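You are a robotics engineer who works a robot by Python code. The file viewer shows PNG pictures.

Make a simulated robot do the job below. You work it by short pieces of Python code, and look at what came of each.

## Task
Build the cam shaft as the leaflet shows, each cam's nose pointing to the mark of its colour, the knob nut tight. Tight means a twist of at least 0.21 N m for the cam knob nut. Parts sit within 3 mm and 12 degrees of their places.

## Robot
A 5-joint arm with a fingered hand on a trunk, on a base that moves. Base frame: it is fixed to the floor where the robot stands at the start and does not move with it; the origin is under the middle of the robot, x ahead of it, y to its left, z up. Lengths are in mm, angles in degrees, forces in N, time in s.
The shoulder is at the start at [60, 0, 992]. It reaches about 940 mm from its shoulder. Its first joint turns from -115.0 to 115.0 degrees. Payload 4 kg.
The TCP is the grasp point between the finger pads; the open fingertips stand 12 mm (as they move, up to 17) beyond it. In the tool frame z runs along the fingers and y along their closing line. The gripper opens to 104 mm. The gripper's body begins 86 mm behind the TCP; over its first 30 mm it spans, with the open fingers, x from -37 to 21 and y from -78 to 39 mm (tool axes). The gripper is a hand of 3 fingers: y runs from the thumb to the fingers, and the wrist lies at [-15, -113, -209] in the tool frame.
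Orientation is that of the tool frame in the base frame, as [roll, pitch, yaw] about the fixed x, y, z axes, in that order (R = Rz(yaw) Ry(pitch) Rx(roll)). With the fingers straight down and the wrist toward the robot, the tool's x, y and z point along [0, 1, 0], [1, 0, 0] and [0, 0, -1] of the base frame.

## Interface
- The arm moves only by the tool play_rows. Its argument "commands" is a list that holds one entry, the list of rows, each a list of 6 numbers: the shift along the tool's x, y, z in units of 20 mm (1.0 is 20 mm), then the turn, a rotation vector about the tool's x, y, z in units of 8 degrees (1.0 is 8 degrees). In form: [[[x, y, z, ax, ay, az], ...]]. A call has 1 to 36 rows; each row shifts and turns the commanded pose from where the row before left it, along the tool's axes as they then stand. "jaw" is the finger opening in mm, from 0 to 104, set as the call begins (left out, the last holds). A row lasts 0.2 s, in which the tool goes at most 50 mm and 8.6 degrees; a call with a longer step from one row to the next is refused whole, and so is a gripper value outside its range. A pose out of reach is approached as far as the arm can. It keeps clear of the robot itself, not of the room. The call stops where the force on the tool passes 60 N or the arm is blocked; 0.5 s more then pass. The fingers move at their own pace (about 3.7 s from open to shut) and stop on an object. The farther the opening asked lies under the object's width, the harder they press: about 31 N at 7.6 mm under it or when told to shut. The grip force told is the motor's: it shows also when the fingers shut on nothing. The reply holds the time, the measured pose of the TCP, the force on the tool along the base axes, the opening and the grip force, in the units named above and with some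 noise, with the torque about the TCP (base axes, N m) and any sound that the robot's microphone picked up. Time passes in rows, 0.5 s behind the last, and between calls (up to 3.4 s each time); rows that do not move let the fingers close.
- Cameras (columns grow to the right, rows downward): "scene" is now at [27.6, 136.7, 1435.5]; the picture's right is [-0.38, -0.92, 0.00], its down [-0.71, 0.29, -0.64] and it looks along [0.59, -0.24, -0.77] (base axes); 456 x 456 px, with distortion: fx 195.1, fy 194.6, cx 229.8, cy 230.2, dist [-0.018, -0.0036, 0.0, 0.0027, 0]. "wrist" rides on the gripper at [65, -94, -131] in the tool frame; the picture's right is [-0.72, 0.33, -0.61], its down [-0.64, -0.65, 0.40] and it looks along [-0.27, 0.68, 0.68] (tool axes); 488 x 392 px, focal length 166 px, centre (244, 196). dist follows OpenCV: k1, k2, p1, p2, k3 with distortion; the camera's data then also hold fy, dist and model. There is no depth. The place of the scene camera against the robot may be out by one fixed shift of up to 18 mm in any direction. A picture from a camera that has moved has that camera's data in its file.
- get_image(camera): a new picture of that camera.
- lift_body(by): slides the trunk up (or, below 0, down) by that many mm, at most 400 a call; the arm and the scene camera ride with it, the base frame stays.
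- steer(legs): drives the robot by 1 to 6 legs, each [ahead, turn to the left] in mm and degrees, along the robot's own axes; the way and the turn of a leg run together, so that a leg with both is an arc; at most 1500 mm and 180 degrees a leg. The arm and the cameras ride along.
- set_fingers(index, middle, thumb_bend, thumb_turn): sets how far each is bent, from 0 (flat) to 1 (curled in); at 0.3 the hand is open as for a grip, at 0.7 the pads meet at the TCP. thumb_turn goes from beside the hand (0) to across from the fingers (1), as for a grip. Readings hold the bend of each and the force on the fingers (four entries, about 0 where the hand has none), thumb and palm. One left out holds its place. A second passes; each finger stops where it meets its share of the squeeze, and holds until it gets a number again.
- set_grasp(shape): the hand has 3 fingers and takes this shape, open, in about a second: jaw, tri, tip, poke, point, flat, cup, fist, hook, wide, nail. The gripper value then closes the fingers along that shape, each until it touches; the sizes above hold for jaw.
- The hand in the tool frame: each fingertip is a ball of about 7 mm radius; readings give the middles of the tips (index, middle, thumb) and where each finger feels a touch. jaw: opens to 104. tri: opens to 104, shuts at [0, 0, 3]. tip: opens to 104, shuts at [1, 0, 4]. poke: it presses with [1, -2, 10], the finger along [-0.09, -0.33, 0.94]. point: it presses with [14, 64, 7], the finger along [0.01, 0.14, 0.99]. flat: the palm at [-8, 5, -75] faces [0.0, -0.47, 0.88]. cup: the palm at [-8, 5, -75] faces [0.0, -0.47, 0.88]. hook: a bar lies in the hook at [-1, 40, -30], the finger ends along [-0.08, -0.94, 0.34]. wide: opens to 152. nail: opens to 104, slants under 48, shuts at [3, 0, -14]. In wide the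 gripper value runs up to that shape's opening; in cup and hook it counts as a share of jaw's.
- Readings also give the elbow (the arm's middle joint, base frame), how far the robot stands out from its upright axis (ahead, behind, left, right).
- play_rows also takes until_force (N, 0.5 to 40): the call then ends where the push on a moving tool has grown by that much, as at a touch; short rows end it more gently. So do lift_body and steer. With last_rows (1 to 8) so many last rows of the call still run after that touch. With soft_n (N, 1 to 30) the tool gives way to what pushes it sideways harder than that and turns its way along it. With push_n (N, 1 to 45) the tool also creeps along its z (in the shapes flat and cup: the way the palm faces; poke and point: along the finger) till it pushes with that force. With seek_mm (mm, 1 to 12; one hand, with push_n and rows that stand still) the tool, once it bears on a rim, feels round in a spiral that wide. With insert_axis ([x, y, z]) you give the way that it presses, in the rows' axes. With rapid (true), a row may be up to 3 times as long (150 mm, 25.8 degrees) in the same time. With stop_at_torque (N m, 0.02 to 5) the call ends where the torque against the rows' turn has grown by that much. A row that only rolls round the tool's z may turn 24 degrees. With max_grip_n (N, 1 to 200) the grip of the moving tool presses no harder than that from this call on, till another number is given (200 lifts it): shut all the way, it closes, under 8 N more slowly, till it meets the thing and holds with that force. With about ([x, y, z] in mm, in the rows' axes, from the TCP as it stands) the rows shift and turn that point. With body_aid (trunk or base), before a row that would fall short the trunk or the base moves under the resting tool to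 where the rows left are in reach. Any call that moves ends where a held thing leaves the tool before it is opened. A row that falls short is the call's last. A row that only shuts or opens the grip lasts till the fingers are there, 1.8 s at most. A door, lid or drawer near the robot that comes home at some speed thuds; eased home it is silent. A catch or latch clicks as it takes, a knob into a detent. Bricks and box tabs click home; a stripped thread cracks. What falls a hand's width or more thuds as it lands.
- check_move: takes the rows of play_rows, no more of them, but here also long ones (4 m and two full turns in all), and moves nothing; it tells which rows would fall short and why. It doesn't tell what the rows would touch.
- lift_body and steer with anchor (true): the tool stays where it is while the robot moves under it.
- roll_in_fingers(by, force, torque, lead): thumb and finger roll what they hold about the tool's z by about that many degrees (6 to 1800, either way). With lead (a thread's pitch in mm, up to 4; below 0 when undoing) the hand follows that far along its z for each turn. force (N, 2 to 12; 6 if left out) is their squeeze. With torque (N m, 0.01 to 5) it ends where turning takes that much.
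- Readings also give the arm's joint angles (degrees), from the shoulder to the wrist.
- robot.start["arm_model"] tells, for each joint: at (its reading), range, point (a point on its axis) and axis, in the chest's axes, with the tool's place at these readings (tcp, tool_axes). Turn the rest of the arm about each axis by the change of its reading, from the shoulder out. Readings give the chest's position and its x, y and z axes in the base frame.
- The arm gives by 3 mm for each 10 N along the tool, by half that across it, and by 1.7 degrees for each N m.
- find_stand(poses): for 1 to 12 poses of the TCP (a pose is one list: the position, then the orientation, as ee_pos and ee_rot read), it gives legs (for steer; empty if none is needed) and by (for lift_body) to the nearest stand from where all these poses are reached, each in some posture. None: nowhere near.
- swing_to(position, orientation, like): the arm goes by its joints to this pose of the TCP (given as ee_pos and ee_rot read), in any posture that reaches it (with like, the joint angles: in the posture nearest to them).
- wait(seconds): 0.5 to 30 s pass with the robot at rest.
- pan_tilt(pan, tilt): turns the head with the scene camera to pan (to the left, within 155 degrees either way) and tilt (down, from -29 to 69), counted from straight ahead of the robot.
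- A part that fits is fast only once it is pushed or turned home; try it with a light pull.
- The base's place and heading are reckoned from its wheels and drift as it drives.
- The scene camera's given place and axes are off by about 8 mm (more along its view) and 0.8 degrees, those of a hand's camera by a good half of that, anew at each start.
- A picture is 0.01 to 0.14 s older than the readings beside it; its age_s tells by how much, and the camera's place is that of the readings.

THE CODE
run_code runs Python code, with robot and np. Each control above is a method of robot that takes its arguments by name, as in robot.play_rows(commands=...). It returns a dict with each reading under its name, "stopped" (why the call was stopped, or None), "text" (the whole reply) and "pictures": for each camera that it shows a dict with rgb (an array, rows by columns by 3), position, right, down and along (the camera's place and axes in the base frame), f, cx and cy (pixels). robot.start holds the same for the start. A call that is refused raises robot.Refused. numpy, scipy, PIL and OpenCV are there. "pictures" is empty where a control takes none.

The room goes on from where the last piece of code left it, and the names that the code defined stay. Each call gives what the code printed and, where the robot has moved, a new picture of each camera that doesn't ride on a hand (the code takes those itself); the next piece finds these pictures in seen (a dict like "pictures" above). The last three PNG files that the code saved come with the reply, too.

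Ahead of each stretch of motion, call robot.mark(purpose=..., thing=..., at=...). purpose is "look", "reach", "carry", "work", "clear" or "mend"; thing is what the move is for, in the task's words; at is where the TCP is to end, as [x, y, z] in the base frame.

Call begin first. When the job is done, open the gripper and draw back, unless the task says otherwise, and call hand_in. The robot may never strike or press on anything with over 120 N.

Request:
begin()

```text
The code runs in /workdir/runs/start0.
time: 0.0
ee_pos: [296.5, 14.4, 956.7]
ee_rot: [-145.1, 0.0, 89.9]
force: [0.3, 1.2, -0.6]
ft_torque: [0.01, -0.01, 0.01]
grip_width: 103.7
finger_force: 0.1
shape: jaw
bend: [0.3, 0.3, 0.3, 0.97]
finger forces: [0.1, 0.0, 0.1, 0.1, 0.1, 0.1]
fingertips: [[6.7, 58.0, 3.4], [-11.4, 59.6, 4.5], [0.2, -59.0, 2.0]]
joint angles: [0.1, -17.6, 0.0, 135.6, 0.0, 59.9, 0.0]
elbow: [-8.5, 0.6, 1327.5]
trunk travel left (down, up): [-505.0, 485.0]
robot x, y, heading: [5.6, 0.3, -0.2]
stands out: [383.0, 286.0, 326.0, 326.0]
chest position: [-0.5, 0.5, 992.9]
chest axes: [[1.0, 0.0, 0.0], [0.0, 1.0, -0.0001], [0.0, 0.0001, 1.0]]
head pan, tilt: [-22.5, 50.3]
at 0 s; pictures: scene
```

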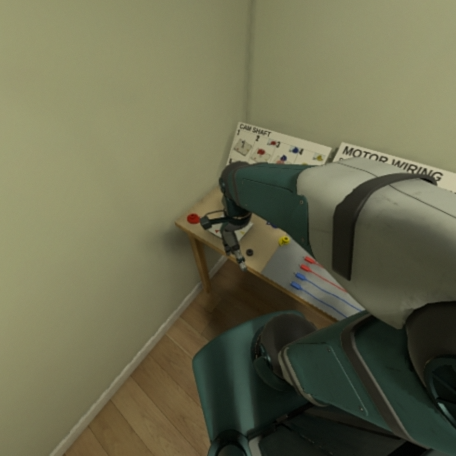

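```python
from PIL import Image
import json
print({k:v for k,v in robot.start.items() if k not in('pictures','text')})
def save(p,name,scale=2,crop=None):
    im=Image.fromarray(p['rgb'])
    if crop: im=im.crop(crop)
    im=im.resize((int(im.width*scale),int(im.height*scale)),Image.LANCZOS); im.save(name)
s=robot.get_image(camera='scene'); w=robot.get_image(camera='wrist')
print(s.keys())
s=s['pictures']['scene']; w=w['pictures']['wrist']
for p in (s,w): print({k:v for k,v in p.items() if k!='rgb'})
save(s,'s.png',5,(160,100,400,330)); save(w,'w.png',2.5)
```

```text
{'stopped': None, 'time': 0.0, 'ee_pos': [296.5, 14.4, 956.7], 'ee_rot': [-145.1, 0.0, 89.9], 'force': [0.3, 1.2, -0.6], 'ft_torque': [0.01, -0.01, 0.01], 'grip_width': 103.7, 'finger_force': 0.1, 'shape': 'jaw', 'bend': [0.3, 0.3, 0.3, 0.97], 'finger forces': [0.1, 0.0, 0.1, 0.1, 0.1, 0.1], 'fingertips': [[6.7, 58.0, 3.4], [-11.4, 59.6, 4.5], [0.2, -59.0, 2.0]], 'joint angles': [0.1, -17.6, 0.0, 135.6, 0.0, 59.9, 0.0], 'elbow': [-8.5, 0.6, 1327.5], 'trunk travel left (down, up)': [-505.0, 485.0], 'robot x, y, heading': [5.6, 0.3, -0.2], 'stands out': [383.0, 286.0, 326.0, 326.0], 'chest position': [-0.5, 0.5, 992.9], 'chest axes': [[1.0, 0.0, 0.0], [0.0, 1.0, -0.0001], [0.0, 0.0001, 1.0]], 'head pan, tilt': [-22.5, 50.3], 'arm_model': {'at': [0.05, -17.65, 0.0, 135.64, 0.0, 59.94, 0.0], 'range': [[-112.0, 112.0], [-18.0, 155.0], [0.0, 0.0], [2.0, 147.0], [0.0, 0.0], [-115.0, 115.0], [-172.0, 172.0]], 'point': [[60.0, -0.1, -99.9], [60.0, -0.1, 0.1], [29.1, -0.1, 97.1], [-7.3, 0.0, 334.8], [110.5, -0.2, 314.5], [323.4, -0.3, 201.3], [325.9, -0.3, 131.4]], 'axis': [[0.0, 0.0001, -1.0], [0.001, 1.0, 0.0001], [0.0, 0.0, 0.0], [0.001, 1.0, 0.0001], [0.0, 0.0, 0.0], [0.001, 1.0, 0.0001], [0.036, 0.0, -0.9994]],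 'slides': [False, False, False, False, False, False, False], 'tcp': [296.6, 14.8, -35.2], 'tool_axes': [[0.001, 1.0, 0.0001], [0.8198, -0.0008, -0.5727], [-0.5727, 0.0007, -0.8198]]}}
dict_keys(['stopped', 'text', 'taken', 'pictures'])
{'position': array([  27.6,  136.7, 1435.5]), 'right': array([-3.820e-01, -9.242e-01,  1.000e-04]), 'down': array([-0.7115,  0.2941, -0.6382]), 'along': array([ 0.5898, -0.2439, -0.7699]), 'f': 195.1, 'cx': 229.8, 'cy': 230.2, 'fy': 194.6, 'dist': array([-0.018 , -0.0036,  0.    ,  0.0027,  0.    ]), 'model': 'radial', 'age_s': 0.026}
{'position': array([ 295.5,   80.1, 1119.3]), 'right': array([ 0.6175, -0.7202,  0.3163]), 'down': array([-0.7676, -0.6395,  0.0429]), 'along': array([ 0.1714, -0.2693, -0.9477]), 'f': 166.0, 'cx': 244.0, 'cy': 196.0, 'age_s': 0.018}
at 0 s; pictures: s.png, w.png
```

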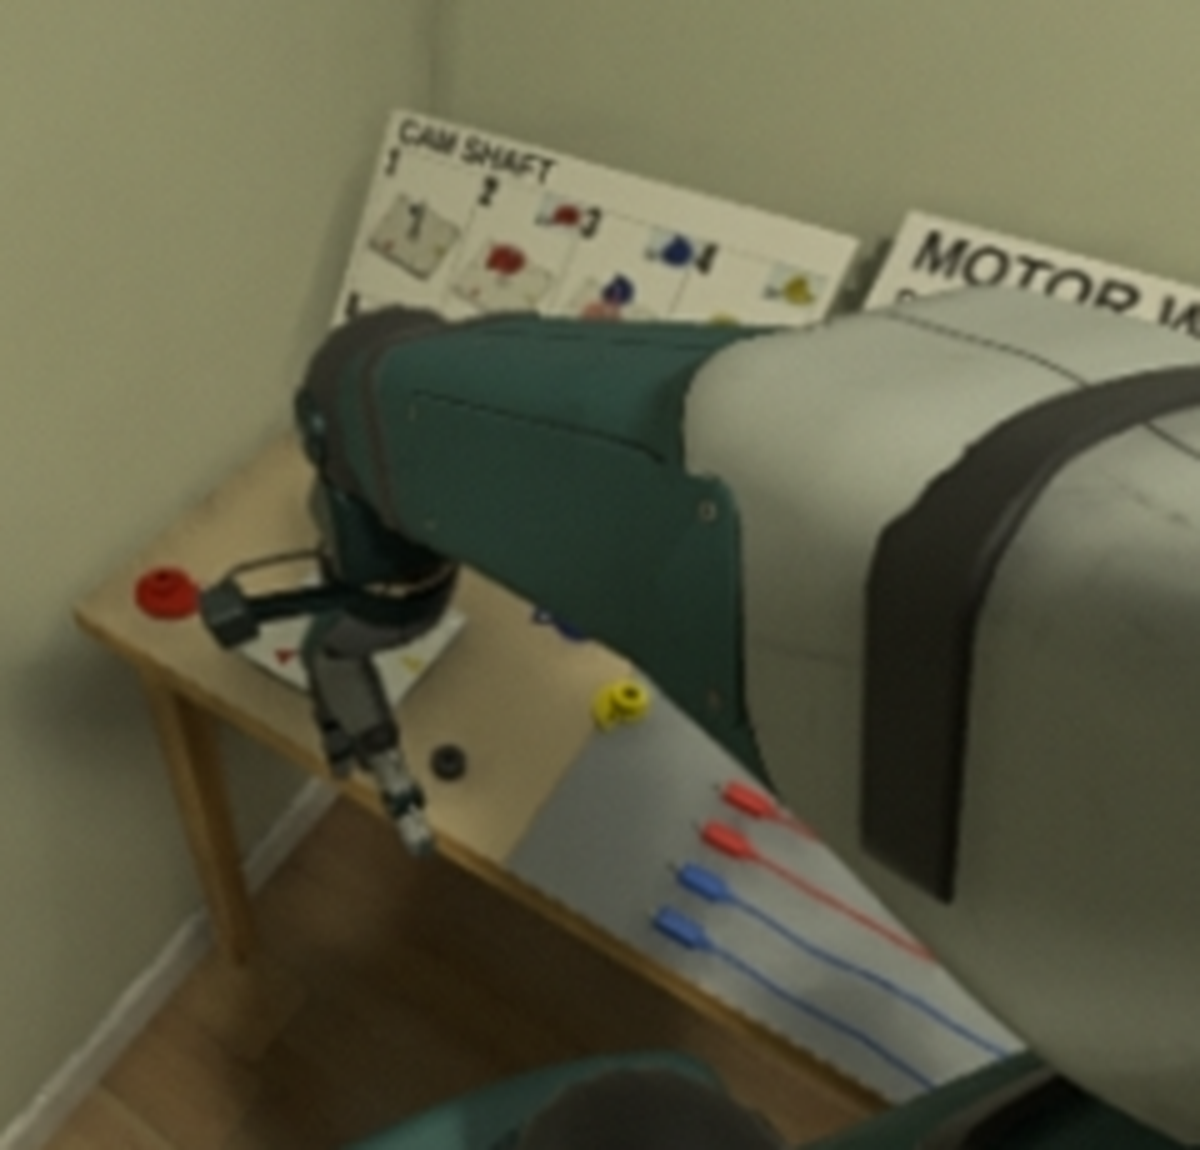

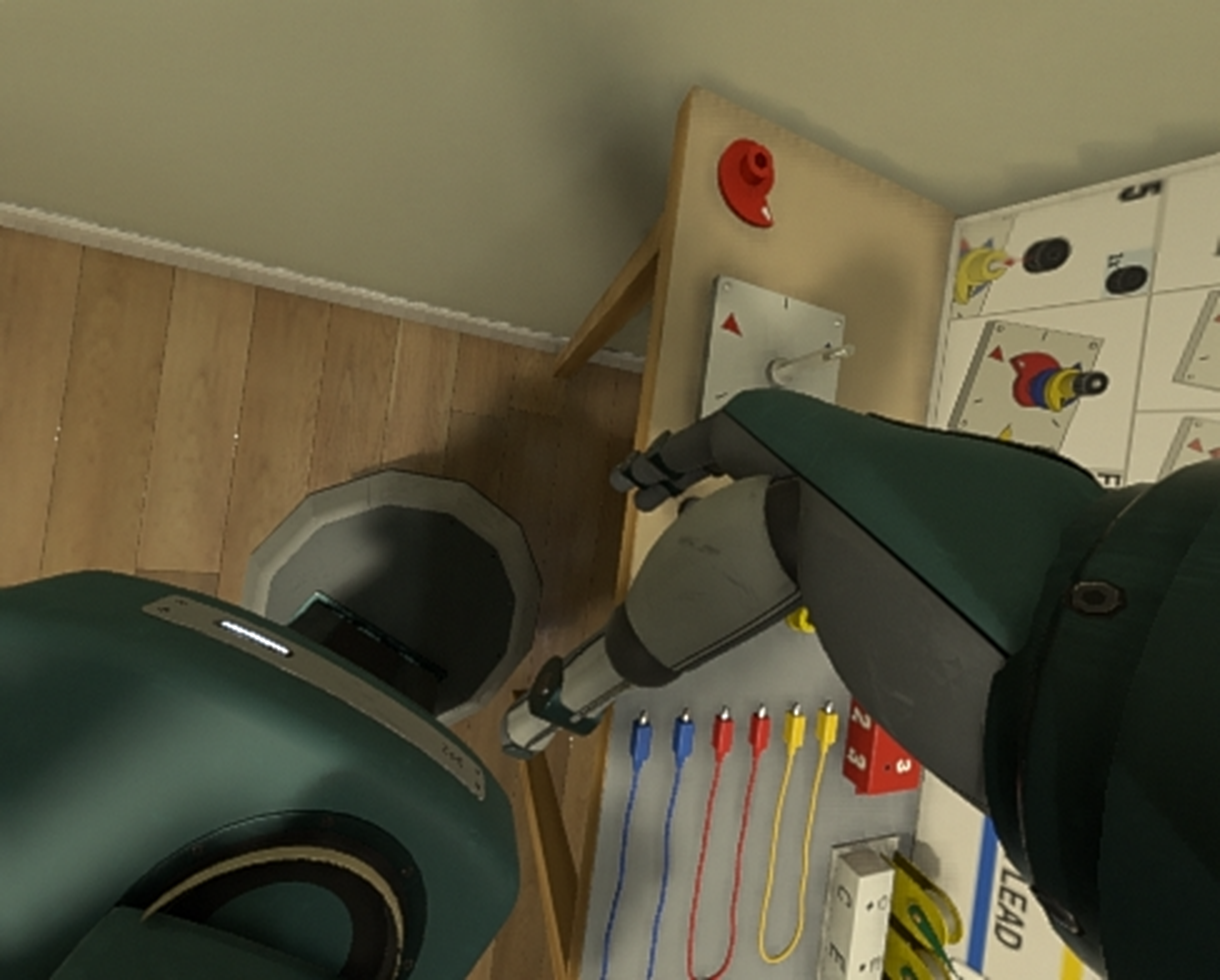

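```python
import cv2
from scipy.spatial.transform import Rotation as Rot
s0,w0=s,w
def ray(p,u,v):
    if 'dist' in p:
        K=np.array([[p['f'],0,p['cx']],[0,p['fy'],p['cy']],[0,0,1.]])
        x,y=cv2.undistortPoints(np.array([[[u,v]]],float),K,np.array(p['dist']))[0,0]
    else: x,y=(u-p['cx'])/p['f'],(v-p['cy'])/p['f']
    d=p['right']*x+p['down']*y+p['along']; return np.array(p['position'],float),d/np.linalg.norm(d)
def onz(p,u,v,z):
    o,d=ray(p,u,v); return o+d*(z-o[2])/d[2]
def proj(p,P):
    P=np.atleast_2d(P)-p['position']; X=np.stack([P@p['right'],P@p['down'],P@p['along']],1)
    if 'dist' in p:
        K=np.array([[p['f'],0,p['cx']],[0,p['fy'],p['cy']],[0,0,1.]])
        return cv2.projectPoints(X,np.zeros(3),np.zeros(3),K,np.array(p['dist']))[0][:,0]
    return np.stack([X[:,0]/X[:,2]*p['f']+p['cx'],X[:,1]/X[:,2]*p['f']+p['cy']],1)
def tri(obs):
    A=np.zeros((3,3));b=np.zeros(3);rs=[ray(*o) for o in obs]
    for o,d in rs:
        M=np.eye(3)-np.outer(d,d);A+=M;b+=M@o
    P=np.linalg.solve(A,b); return P,[float(np.linalg.norm(np.cross(P-o,d))) for o,d in rs]
print('red hole',tri([(s0,160+165/5,100+580/5),(w0,760/2.5,160/2.5)]))
print('corner',tri([(s0,160+76/5,100+610/5),(w0,696/2.5,88/2.5)]))
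print('red mark',tri([(s0,160+286/5,100+657/5),(w0,731/2.5,325/2.5)]))
print('blue plug',tri([(s0,160+680/5,100+927/5),(w0,641/2.5,742/2.5)]))
save(w0,'a.png',6,(350,40,488,220)); save(w0,'b.png',7,(240,25,380,215))
```

```text
red hole (array([553.24546184,  72.245893  , 899.8270254 ]), [3.3647791466634667, 3.3647791466634365])
corner (array([603.99315294, 139.40763983, 846.32654311]), [0.21688221869317223, 0.2168822186930551])
red mark (array([770.69845665, -84.06147525, 490.43727438]), [2.3028761980085926, 2.3028761980084957])
blue plug (array([ 203.31257862, -186.1668833 ,  785.02342345]), [1.252994220934415, 1.2529942209345124])
at 0 s; pictures: a.png, b.png
```

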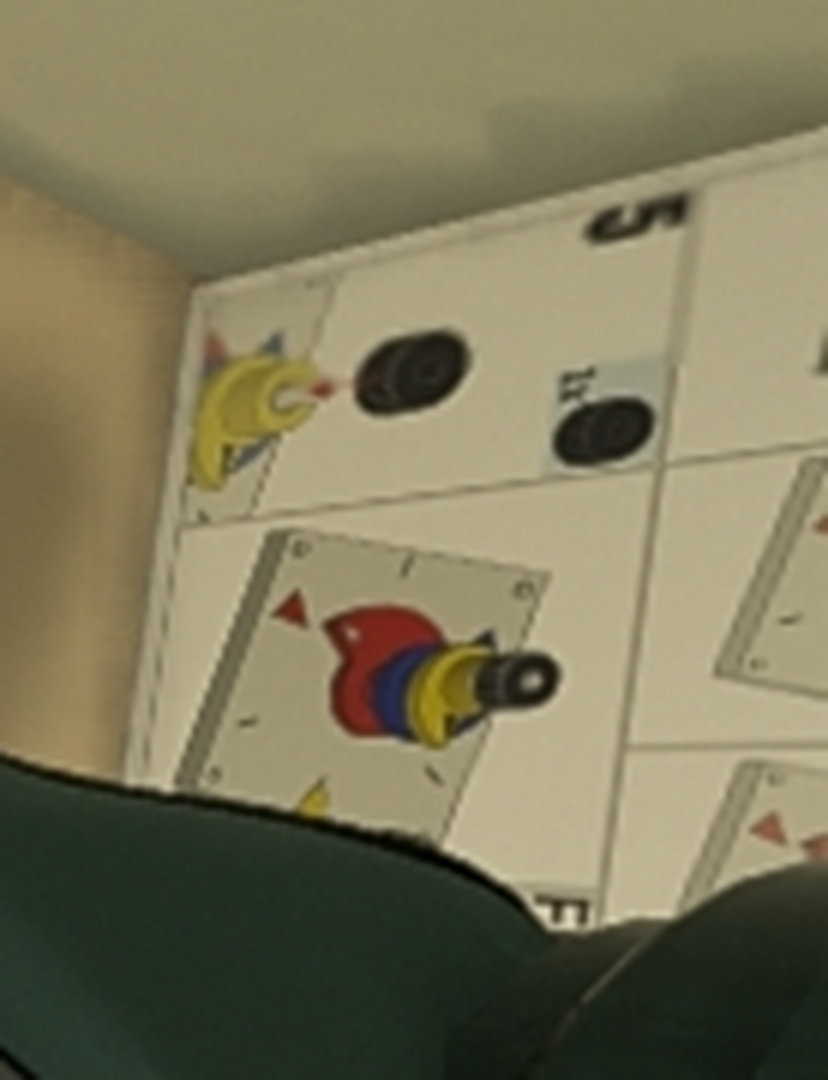

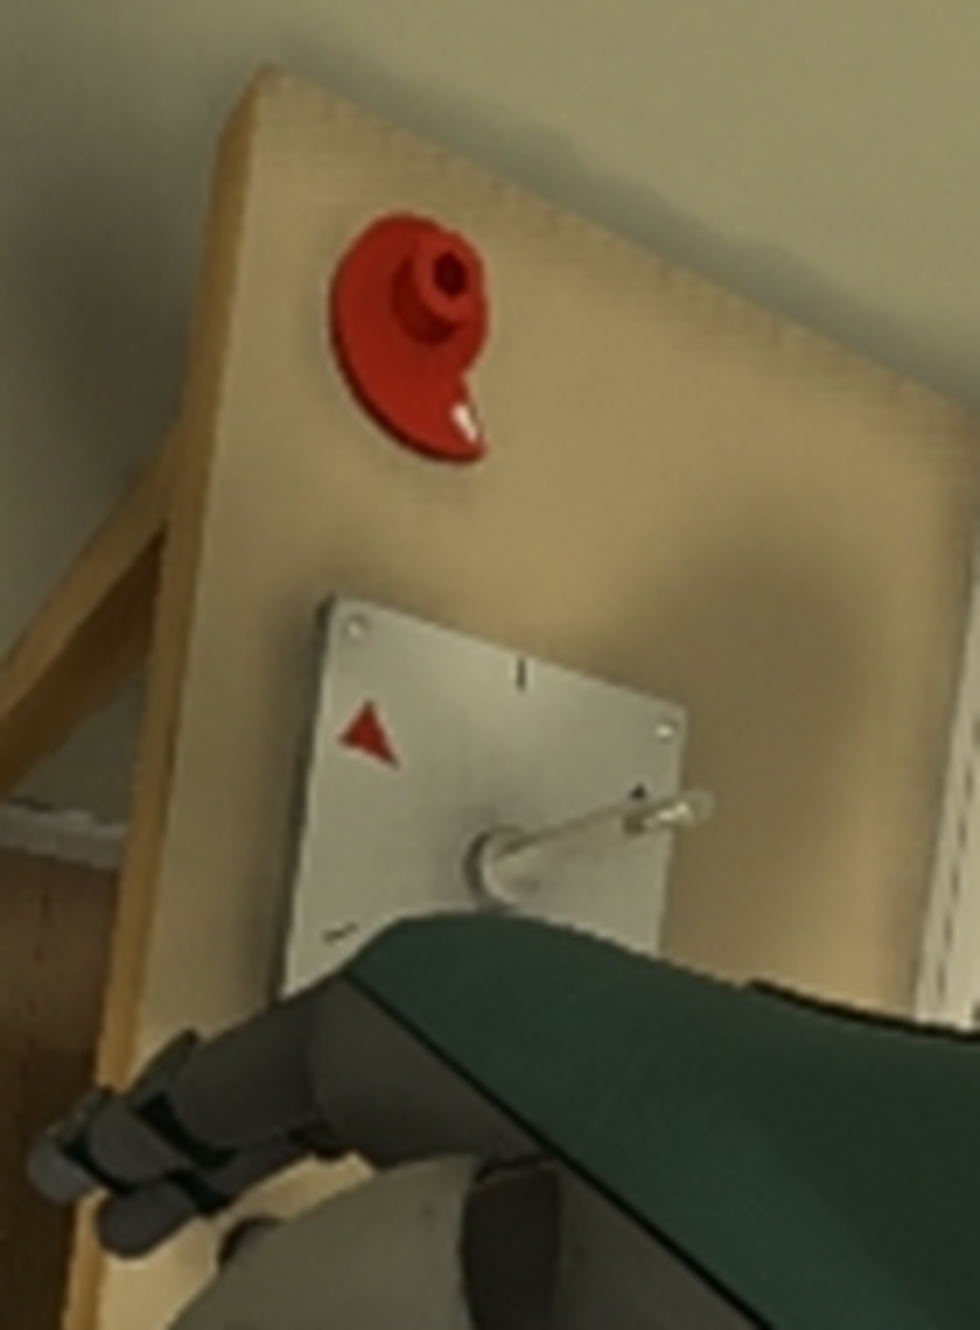

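```python
pairs={'b1':((680,927),(641,742)),'b2':((703,880),(683,740)),'r1':((727,839),(722,737)),'r2':((748,799),(759,734)),'corner':((76,610),(696,88)),'mark':((286,657),(731,325))}
for k,(a,b) in pairs.items():
    A=(s0,160+a[0]/5-.5,100+a[1]/5-.5);B=(w0,b[0]/2.5-.5,b[1]/2.5-.5)
    print(k,tri([A,B]))
    for z in (750,800,850): print('   ',z,onz(*A,z).round(0),onz(*B,z).round(0))
def ortho(p,z,xr,yr,res=1.0):
    xs=np.arange(xr[1],xr[0],-res); ys=np.arange(yr[1],yr[0],-res)
    X,Y=np.meshgrid(xs,ys,indexing='ij'); P=np.stack([X.ravel(),Y.ravel(),np.full(X.size,z)],1)
    uv=proj(p,P).astype(np.float32); uv[(P-p['position'])@p['along']<1]=-10
    return cv2.remap(p['rgb'],uv[:,0].reshape(X.shape),uv[:,1].reshape(X.shape),cv2.INTER_CUBIC)
def grid(im,xr,yr,res,step):
    im=im.copy()
    for x in np.arange(np.ceil(xr[0]/step)*step,xr[1],step):
        r=int((xr[1]-x)/res); cv2.putText(im,str(int(x)),(0,r),0,.4,(0,255,255),1)
        for y in np.arange(np.ceil(yr[0]/step)*step,yr[1],step):
            c=int((yr[1]-y)/res); cv2.drawMarker(im,(c,r),(0,255,255),cv2.MARKER_CROSS,5,1)
    for y in np.arange(np.ceil(yr[0]/step)*step,yr[1],step):
        c=int((yr[1]-y)/res); cv2.putText(im,str(int(y)),(c,12),0,.4,(0,255,255),1)
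    return im
xr,yr=(0,950),(-650,300)
Image.fromarray(grid(ortho(s0,790,xr,yr),xr,yr,1,100)).save('a.png')
Image.fromarray(grid(ortho(w0,790,xr,yr),xr,yr,1,100)).save('b.png')
```

```text
b1 (array([ 204.4518314 , -183.57594344,  787.29776422]), [2.1494663716038005, 2.149466371603662])
    750 [ 216. -204.  750.] [ 194. -210.  750.]
    800 [ 202. -179.  800.] [ 207. -171.  800.]
    850 [ 188. -155.  850.] [ 221. -132.  850.]
b2 (array([ 227.24824064, -218.15718316,  789.74726118]), [2.5022472279051517, 2.502247227905169])
    750 [ 241. -243.  750.] [ 218. -251.  750.]
    800 [ 226. -215.  800.] [ 229. -206.  800.]
    850 [ 210. -187.  850.] [ 239. -161.  850.]
r1 (array([ 249.45371631, -256.84206106,  786.09575989]), [2.333500292663352, 2.333500292663263])
    750 [ 264. -281.  750.] [ 243. -290.  750.]
    800 [ 246. -251.  800.] [ 250. -240.  800.]
    850 [ 229. -220.  850.] [ 257. -190.  850.]
r2 (array([ 272.69419899, -294.23297702,  784.56788474]), [2.028226411602869, 2.0282264116027733])
    750 [ 287. -319.  750.] [ 269. -330.  750.]
    800 [ 268. -286.  800.] [ 273. -275.  800.]
    850 [ 250. -253.  850.] [ 276. -219.  850.]
corner (array([610.58082   , 141.23737729, 841.70163235]), [1.3906640726403139, 1.3906640726405743])
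    750 [703. 141. 750.] [712. 162. 750.]
    800 [653. 141. 800.] [656. 151. 800.]
    850 [604. 141. 850.] [599. 140. 850.]
mark (array([707.8679389 , -61.20232578, 574.78355748]), [3.904041368963059, 3.904041368963046])
    750 [572. -24. 750.] [573. -13. 750.]
    800 [532. -12. 800.] [536.  -1. 800.]
    850 [492.  -0. 850.] [498.  12. 850.]
at 0 s; pictures: a.png, b.png
```

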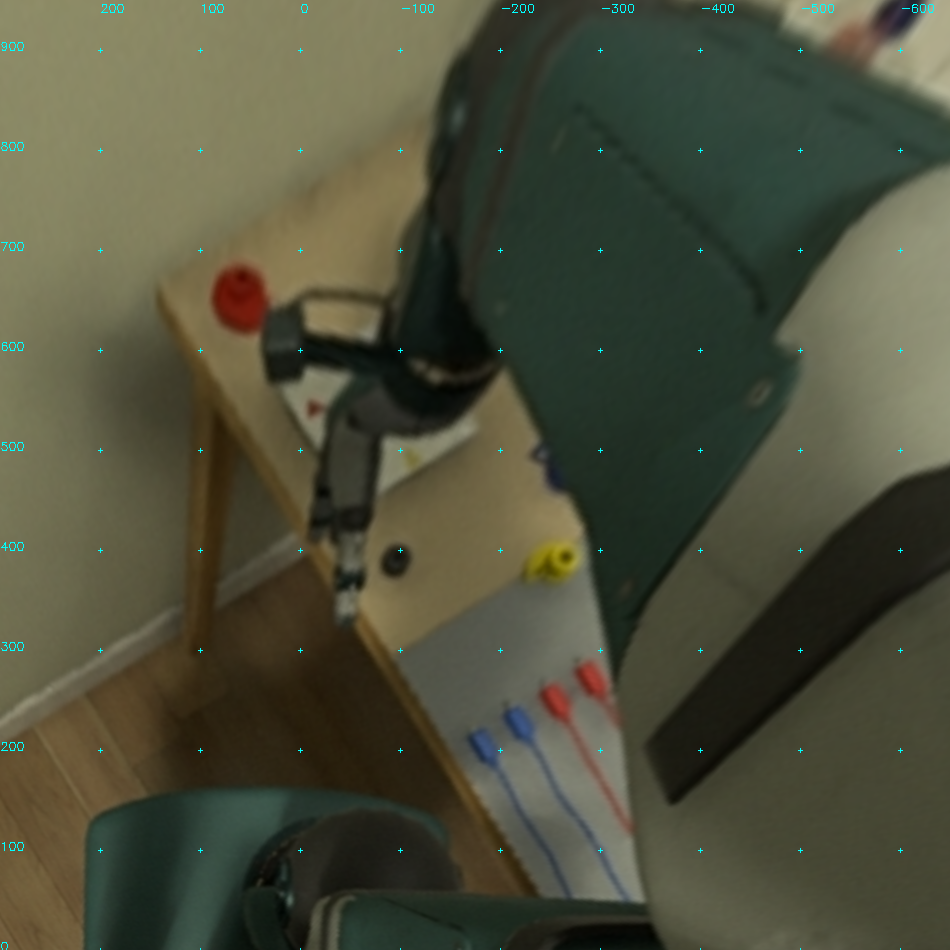

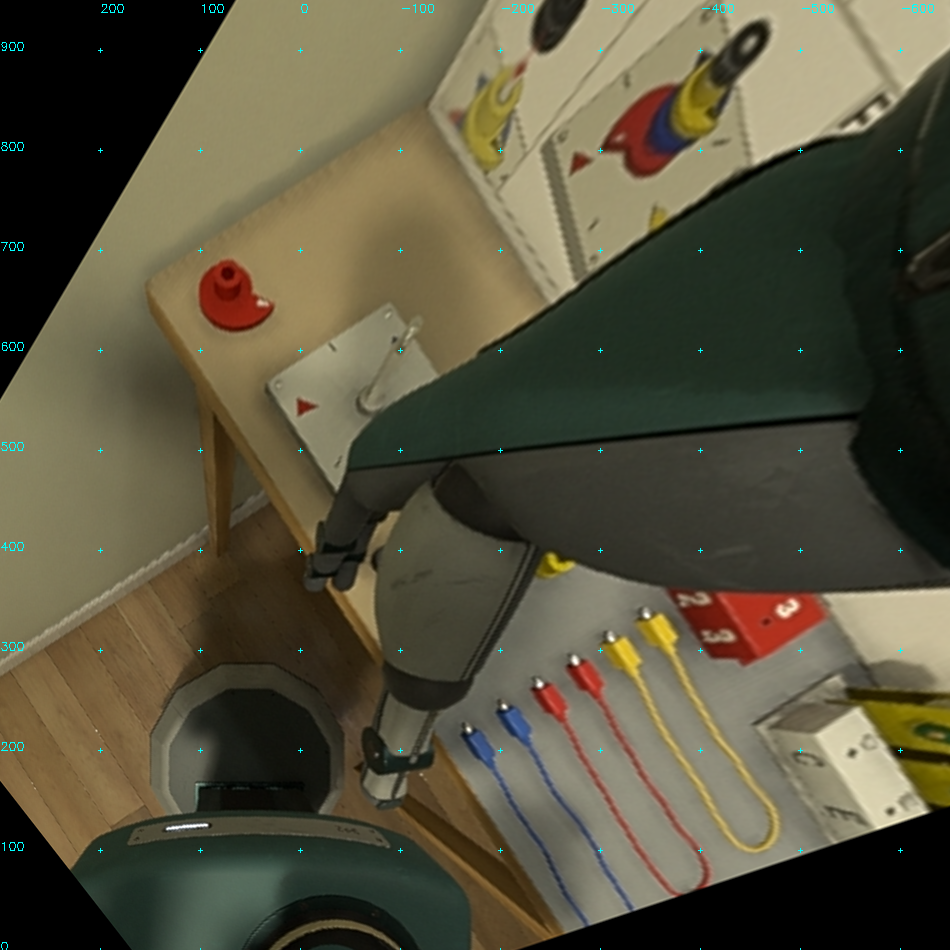

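```python
# wall from the skirting's floor line
a=onz(w0,10/2.5,226/2.5,0); b=onz(w0,550/2.5,352/2.5,0); print('wall (wrist)',a,b)
a2=onz(s0,62,455,0); b2=onz(s0,203,289,0); print('wall (scene)',a2,b2)
for A,B in((a,b),(a2,b2)):
    d=(B-A)/np.linalg.norm(B-A); n=np.array([-d[1],d[0],0]); print(n,n@A, 'red',n@[665,72,0],'corner',n@[668,154,0])
M=robot.start['arm_model']
JI=[0,1,3,5,6]
def fk(q,st):
    R=np.eye(3);t=np.zeros(3)
    for i in JI:
        ax=np.array(M['axis'][i]);ax/=np.linalg.norm(ax);p=np.array(M['point'][i])
        Ri=Rot.from_rotvec(ax*np.radians(q[i]-M['at'][i])).as_matrix()
        t=t+R@(p-Ri@p);R=R@Ri
    C=np.array(st['chest axes']).T
    return np.array(st['chest position'])+C@(R@M['tcp']+t), C@R@np.array(M['tool_axes']).T
def pose(r): return np.array(r['ee_pos']),Rot.from_euler('xyz',r['ee_rot'],degrees=True).as_matrix()
cur=robot.start
print(fk(cur['joint angles'],cur),pose(cur))
def Rdown(P,st,lean=0.):
    # tool z down (leaning toward the robot by lean), wrist toward the robot, in the arm's plane
    C=np.array(st['chest axes']).T; o=np.array(st['chest position'])+C@M['point'][0]
    d=np.array(P[:2])-o[:2]; az=np.arctan2(d[1],d[0])-np.arcsin(15.1/np.linalg.norm(d))
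    R0=np.array([[0,1,0],[1,0,0],[0,0,-1.]]).T
    return Rot.from_euler('z',az).as_matrix()@R0@Rot.from_euler('x',lean,degrees=True).as_matrix()
print(Rdown(cur['ee_pos'],cur,34.9))
def rows_for(P0,R0,poses):
    rows=[]
    for P,R in poses:
        rows.append(list(R0.T@(P-P0)/20)+list(np.degrees(Rot.from_matrix(R0.T@R).as_rotvec())/8)); P0,R0=P,R
    return [[float(x) for x in r] for r in rows]
P0,R0=pose(cur)
pts=[np.array(p,float) for p in([430,30,950],[560,55,900],[665,72,850],[665,72,800],[545,-68,900],[545,-68,810],[388,-260,800],[390,-95,795])]
r=robot.check_move(commands=[rows_for(P0,R0,[(p,Rdown(p,cur)) for p in pts])]); print(r['text'])
```

```text
wall (wrist) [ 113.36439127 1001.27711096    0.        ] [670.23775703 132.83663269   0.        ]
wall (scene) [  84.96275725 1038.70528692    0.        ] [663.84145333  96.16362073   0.        ]
[0.84179953 0.53979029 0.        ] 635.9097514743636 red 598.6615865822417 corner 645.4497888113117
[0.85212081 0.52334512 0.        ] 615.9998813208895 red 604.3411899541212 corner 649.8118525875578
(array([296.50555439,  15.08926662, 957.68539902]), array([[ 1.87266414e-03,  8.20098692e-01, -5.72269919e-01],
       [ 9.99998757e-01, -1.57324138e-03,  1.11699075e-03],
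       [ 1.13624381e-20, -5.72270595e-01, -8.20099823e-01]])) (array([296.5,  14.4, 956.7]), array([[ 1.74532837e-03,  8.20150627e-01, -5.72145002e-01],
       [ 9.99998477e-01, -1.43143433e-03,  9.98582422e-04],
       [ 0.00000000e+00, -5.72145873e-01, -8.20151876e-01]]))
[[ 0.00459982  0.8201432  -0.57213982]
 [ 0.99998942 -0.00377255  0.00263177]
 [ 0.         -0.57214587 -0.82015188]]
would fall short: row 8 (row 8: joint 3 at its end (1 is at the shoulder); short by 101.0 mm and 14.0 degrees; the last pose is in reach with the trunk moved by 200.0 mm; with body_aid the robot looks for a place from which the rows are in reach)
fingertips at the last pose, as now bent (base frame): [[447.0, -107.0, 792.0], [442.0, -124.0, 791.0], [334.0, -76.0, 793.0]]
at 0 s; pictures: scene
```

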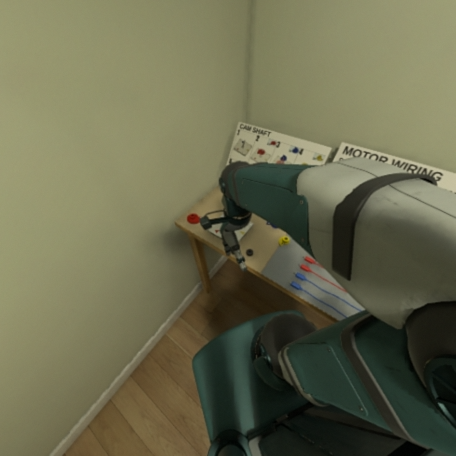

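```python
def shot(cam,n=6):
    ps=[robot.get_image(camera=cam)['pictures'][cam] for _ in range(n)]
    p=dict(ps[-1]); p['rgb']=np.mean([q['rgb'].astype(float) for q in ps],0).round().astype(np.uint8)
    for k in('position','right','down','along'): p[k]=np.mean([q[k] for q in ps],0)
    return p
s0=shot('scene',8); w0=shot('wrist',8)
save(s0,'a.png',11,(222,115,338,180))
im=Image.fromarray(w0['rgb']).crop((360,50,488,210)).resize((128*8,160*8),Image.LANCZOS).rotate(90,expand=True); im.save('b.png')
print(w0['position'],s0['position'])
```

```text
[ 295.5   80.1 1119.3] [  27.6  136.7 1435.5]
at 0 s; pictures: a.png, b.png
```

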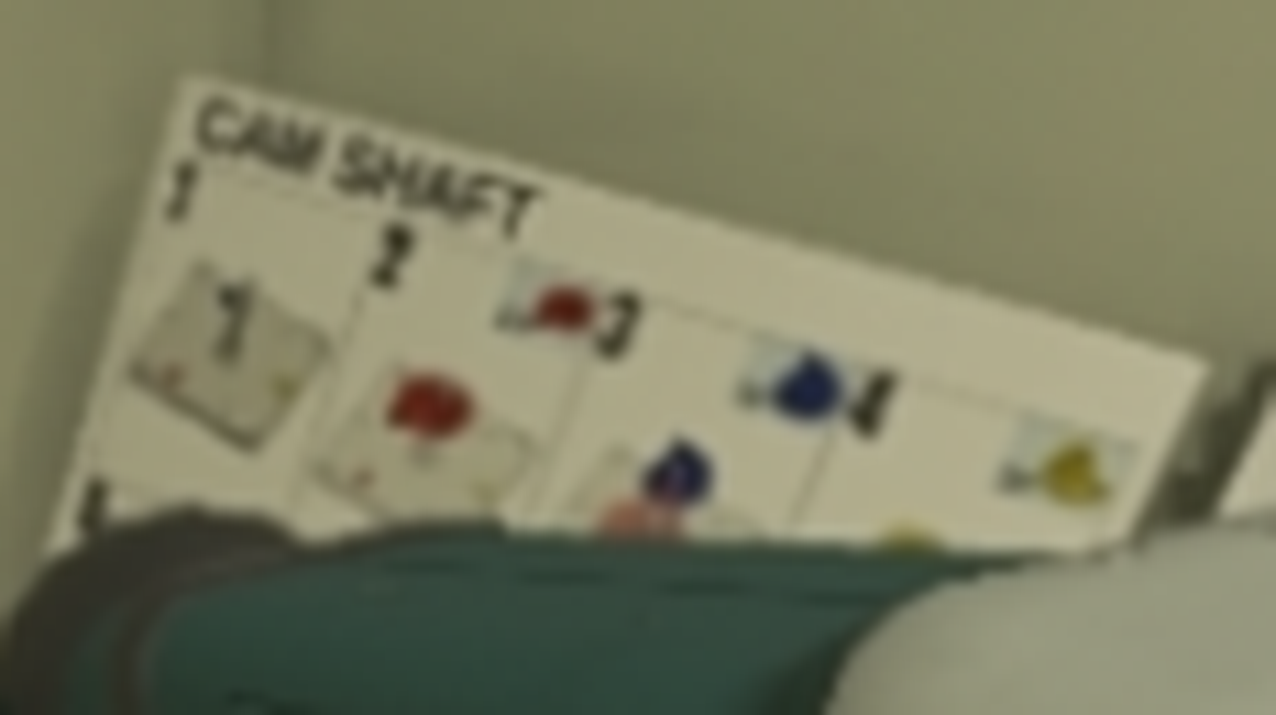

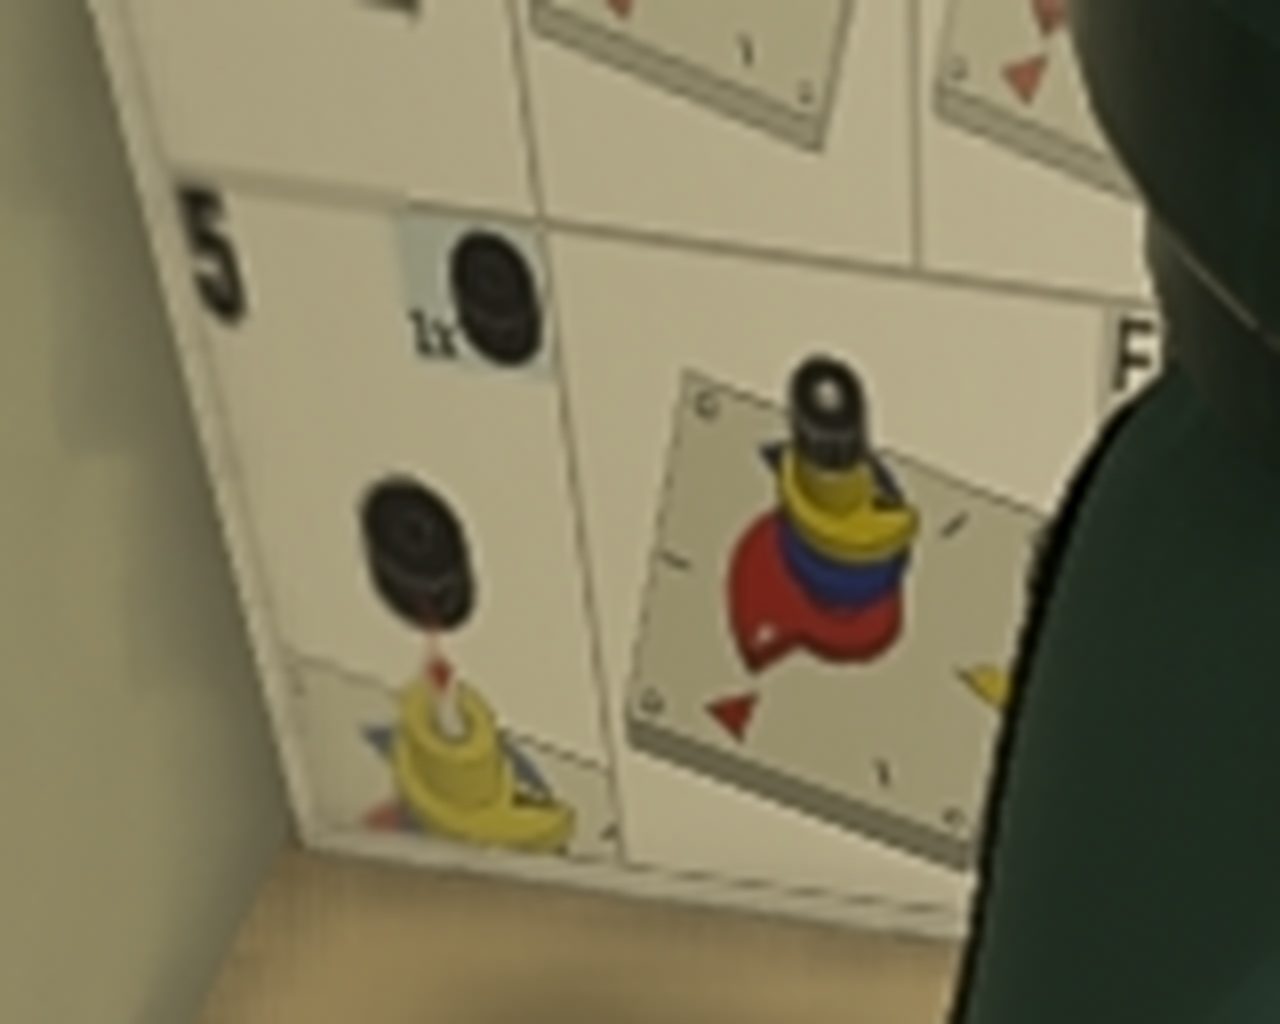

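```python
from scipy.interpolate import PchipInterpolator
log=[]
def upd(r,show=True):
    global cur
    cur={**cur,**{k:v for k,v in r.items() if k!='pictures'}}; log.append(cur)
    if show: print(r['text'])
    return r
def brief(r):
    upd(r,False); P,R=pose(r)
    print('t',r['time'],'P',r['ee_pos'],'rot',r['ee_rot'],'F',r['force'],'T',r['ft_torque'],'w',r['grip_width'],'ff',r['finger_force'],'stop',r['stopped'])
    for l in r['text'].split('\n'):
        if any(k in l for k in('sound','mean','touch','short','heard')): print('   ',l)
    return r
def lean_of(st):
    P,R=pose(st); return float(np.degrees(Rot.from_matrix(Rdown(P,st).T@R).as_rotvec()[0]))
def path(pts,lean=0.,step=25.,ease=True):
    P0,R0=pose(cur); l0=lean_of(cur)
    W=np.array([P0]+[np.array(p,float) for p in pts]); s=np.r_[0,np.cumsum(np.linalg.norm(np.diff(W,axis=0),axis=1))]
    f=PchipInterpolator(s,W,axis=0); k=1.5 if ease else 1
    n=int(min(36,max(1,np.ceil(k*s[-1]/step),np.ceil(k*abs(lean-l0)/7))))
    u=np.arange(1,n+1)/n
    if ease: u=u*u*(3-2*u)
    return rows_for(P0,R0,[(f(x*s[-1]),Rdown(f(x*s[-1]),cur,l0+(lean-l0)*x)) for x in u])
def go(pts,lean=0.,step=25.,ease=True,**kw):
    return brief(robot.play_rows(commands=[path(pts,lean,step,ease)],**kw))
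W={}
def wshot(name,n=6):
    p=shot('wrist',n); p['st']=cur; W[name]=p; return p
w0['st']=robot.start; W['0']=w0
robot.mark(purpose='reach',thing='red cam',at=[665,72,805])
upd(robot.set_grasp(shape='tip'))
go([[500,45,940]],0,step=35,jaw=52)
p=wshot('1'); save(p,'w.png',2.5)
```

```text
time: 0.9
ee_pos: [296.5, 14.3, 956.7]
ee_rot: [-145.1, 0.0, 89.9]
force: [-1.0, -0.1, 0.2]
ft_torque: [0.04, 0.0, 0.0]
grip_width: 103.1
finger_force: 0.0
shape: tip
bend: [0.31, 0.9, 0.3, 0.97]
finger forces: [0.1, 0.0, 0.0, 0.1, 0.0, 0.0]
fingertips: [[0.7, 58.0, 2.4], [-8.7, -3.9, -41.4], [0.2, -59.0, 2.0]]
joint angles: [0.1, -17.7, 0.0, 135.6, 0.0, 59.9, 0.0]
elbow: [-8.5, 0.6, 1327.5]
trunk travel left (down, up): [-505.0, 485.0]
robot x, y, heading: [5.6, 0.3, -0.2]
stands out: [381.0, 286.0, 326.0, 326.0]
chest position: [-0.5, 0.5, 992.9]
chest axes: [[1.0, 0.0, 0.0], [0.0, 1.0, -0.0001], [0.0, 0.0001, 1.0]]
head pan, tilt: [-22.5, 50.3]
t 3.2 P [498.2, 45.2, 940.8] rot [180.0, 0.0, 93.9] F [1.1, 0.0, -0.1] T [-0.03, 0.0, 0.0] w 51.6 ff 0.1 stop None
at 3 s; pictures: scene, w.png
```

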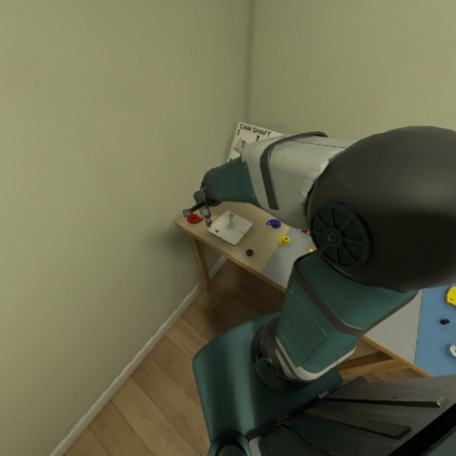

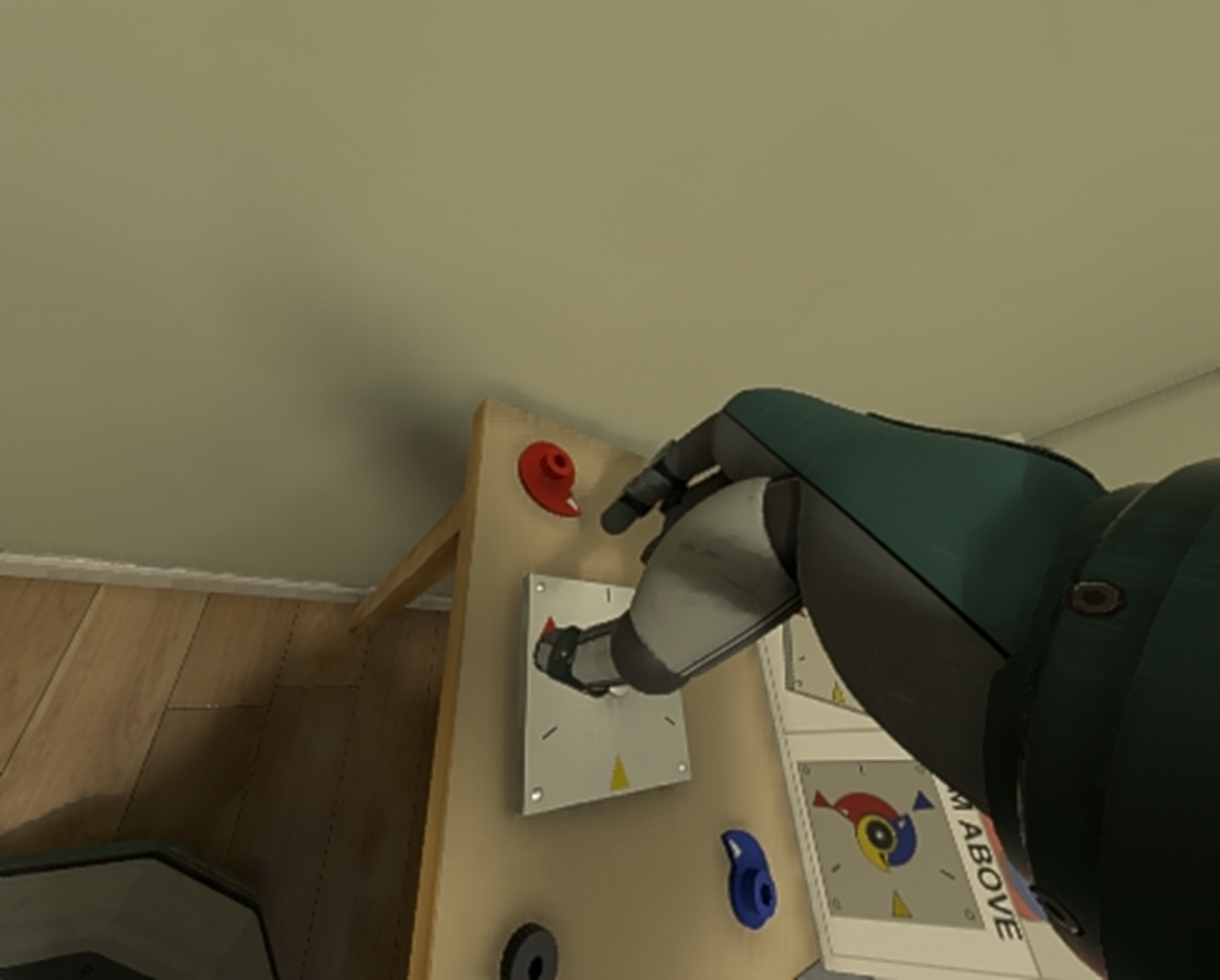

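```python
s1=shot('scene',8)
def zoom(p,box,scale,name,step=10,pts=None,gamma=1.0):
    rgb=(255*(p['rgb']/255.)**gamma).astype(np.uint8)
    im=np.array(Image.fromarray(rgb).crop(box).resize(((box[2]-box[0])*scale,(box[3]-box[1])*scale),Image.BICUBIC))
    for u in range(-(-box[0]//step)*step,box[2],step):
        c=int((u-box[0]+.5)*scale); cv2.line(im,(c,0),(c,8),(0,255,255),1); cv2.putText(im,str(u),(c-12,20),0,.4,(0,255,255),1)
    for v in range(-(-box[1]//step)*step,box[3],step):
        c=int((v-box[1]+.5)*scale); cv2.line(im,(0,c),(8,c),(0,255,255),1); cv2.putText(im,str(v),(10,c+4),0,.4,(0,255,255),1)
    if pts is not None:
        for u,v in pts: cv2.circle(im,(int((u-box[0]+.5)*scale),int((v-box[1]+.5)*scale)),1,(0,255,0),-1)
    Image.fromarray(im).save(name)
zoom(W['1'],(180,150,320,340),7,'a.png')
zoom(W['0'],(260,25,360,185),8,'b.png')
zoom(s1,(170,195,300,275),10,'c.png')
```

```text
at 3 s; pictures: a.png, b.png, c.png
```

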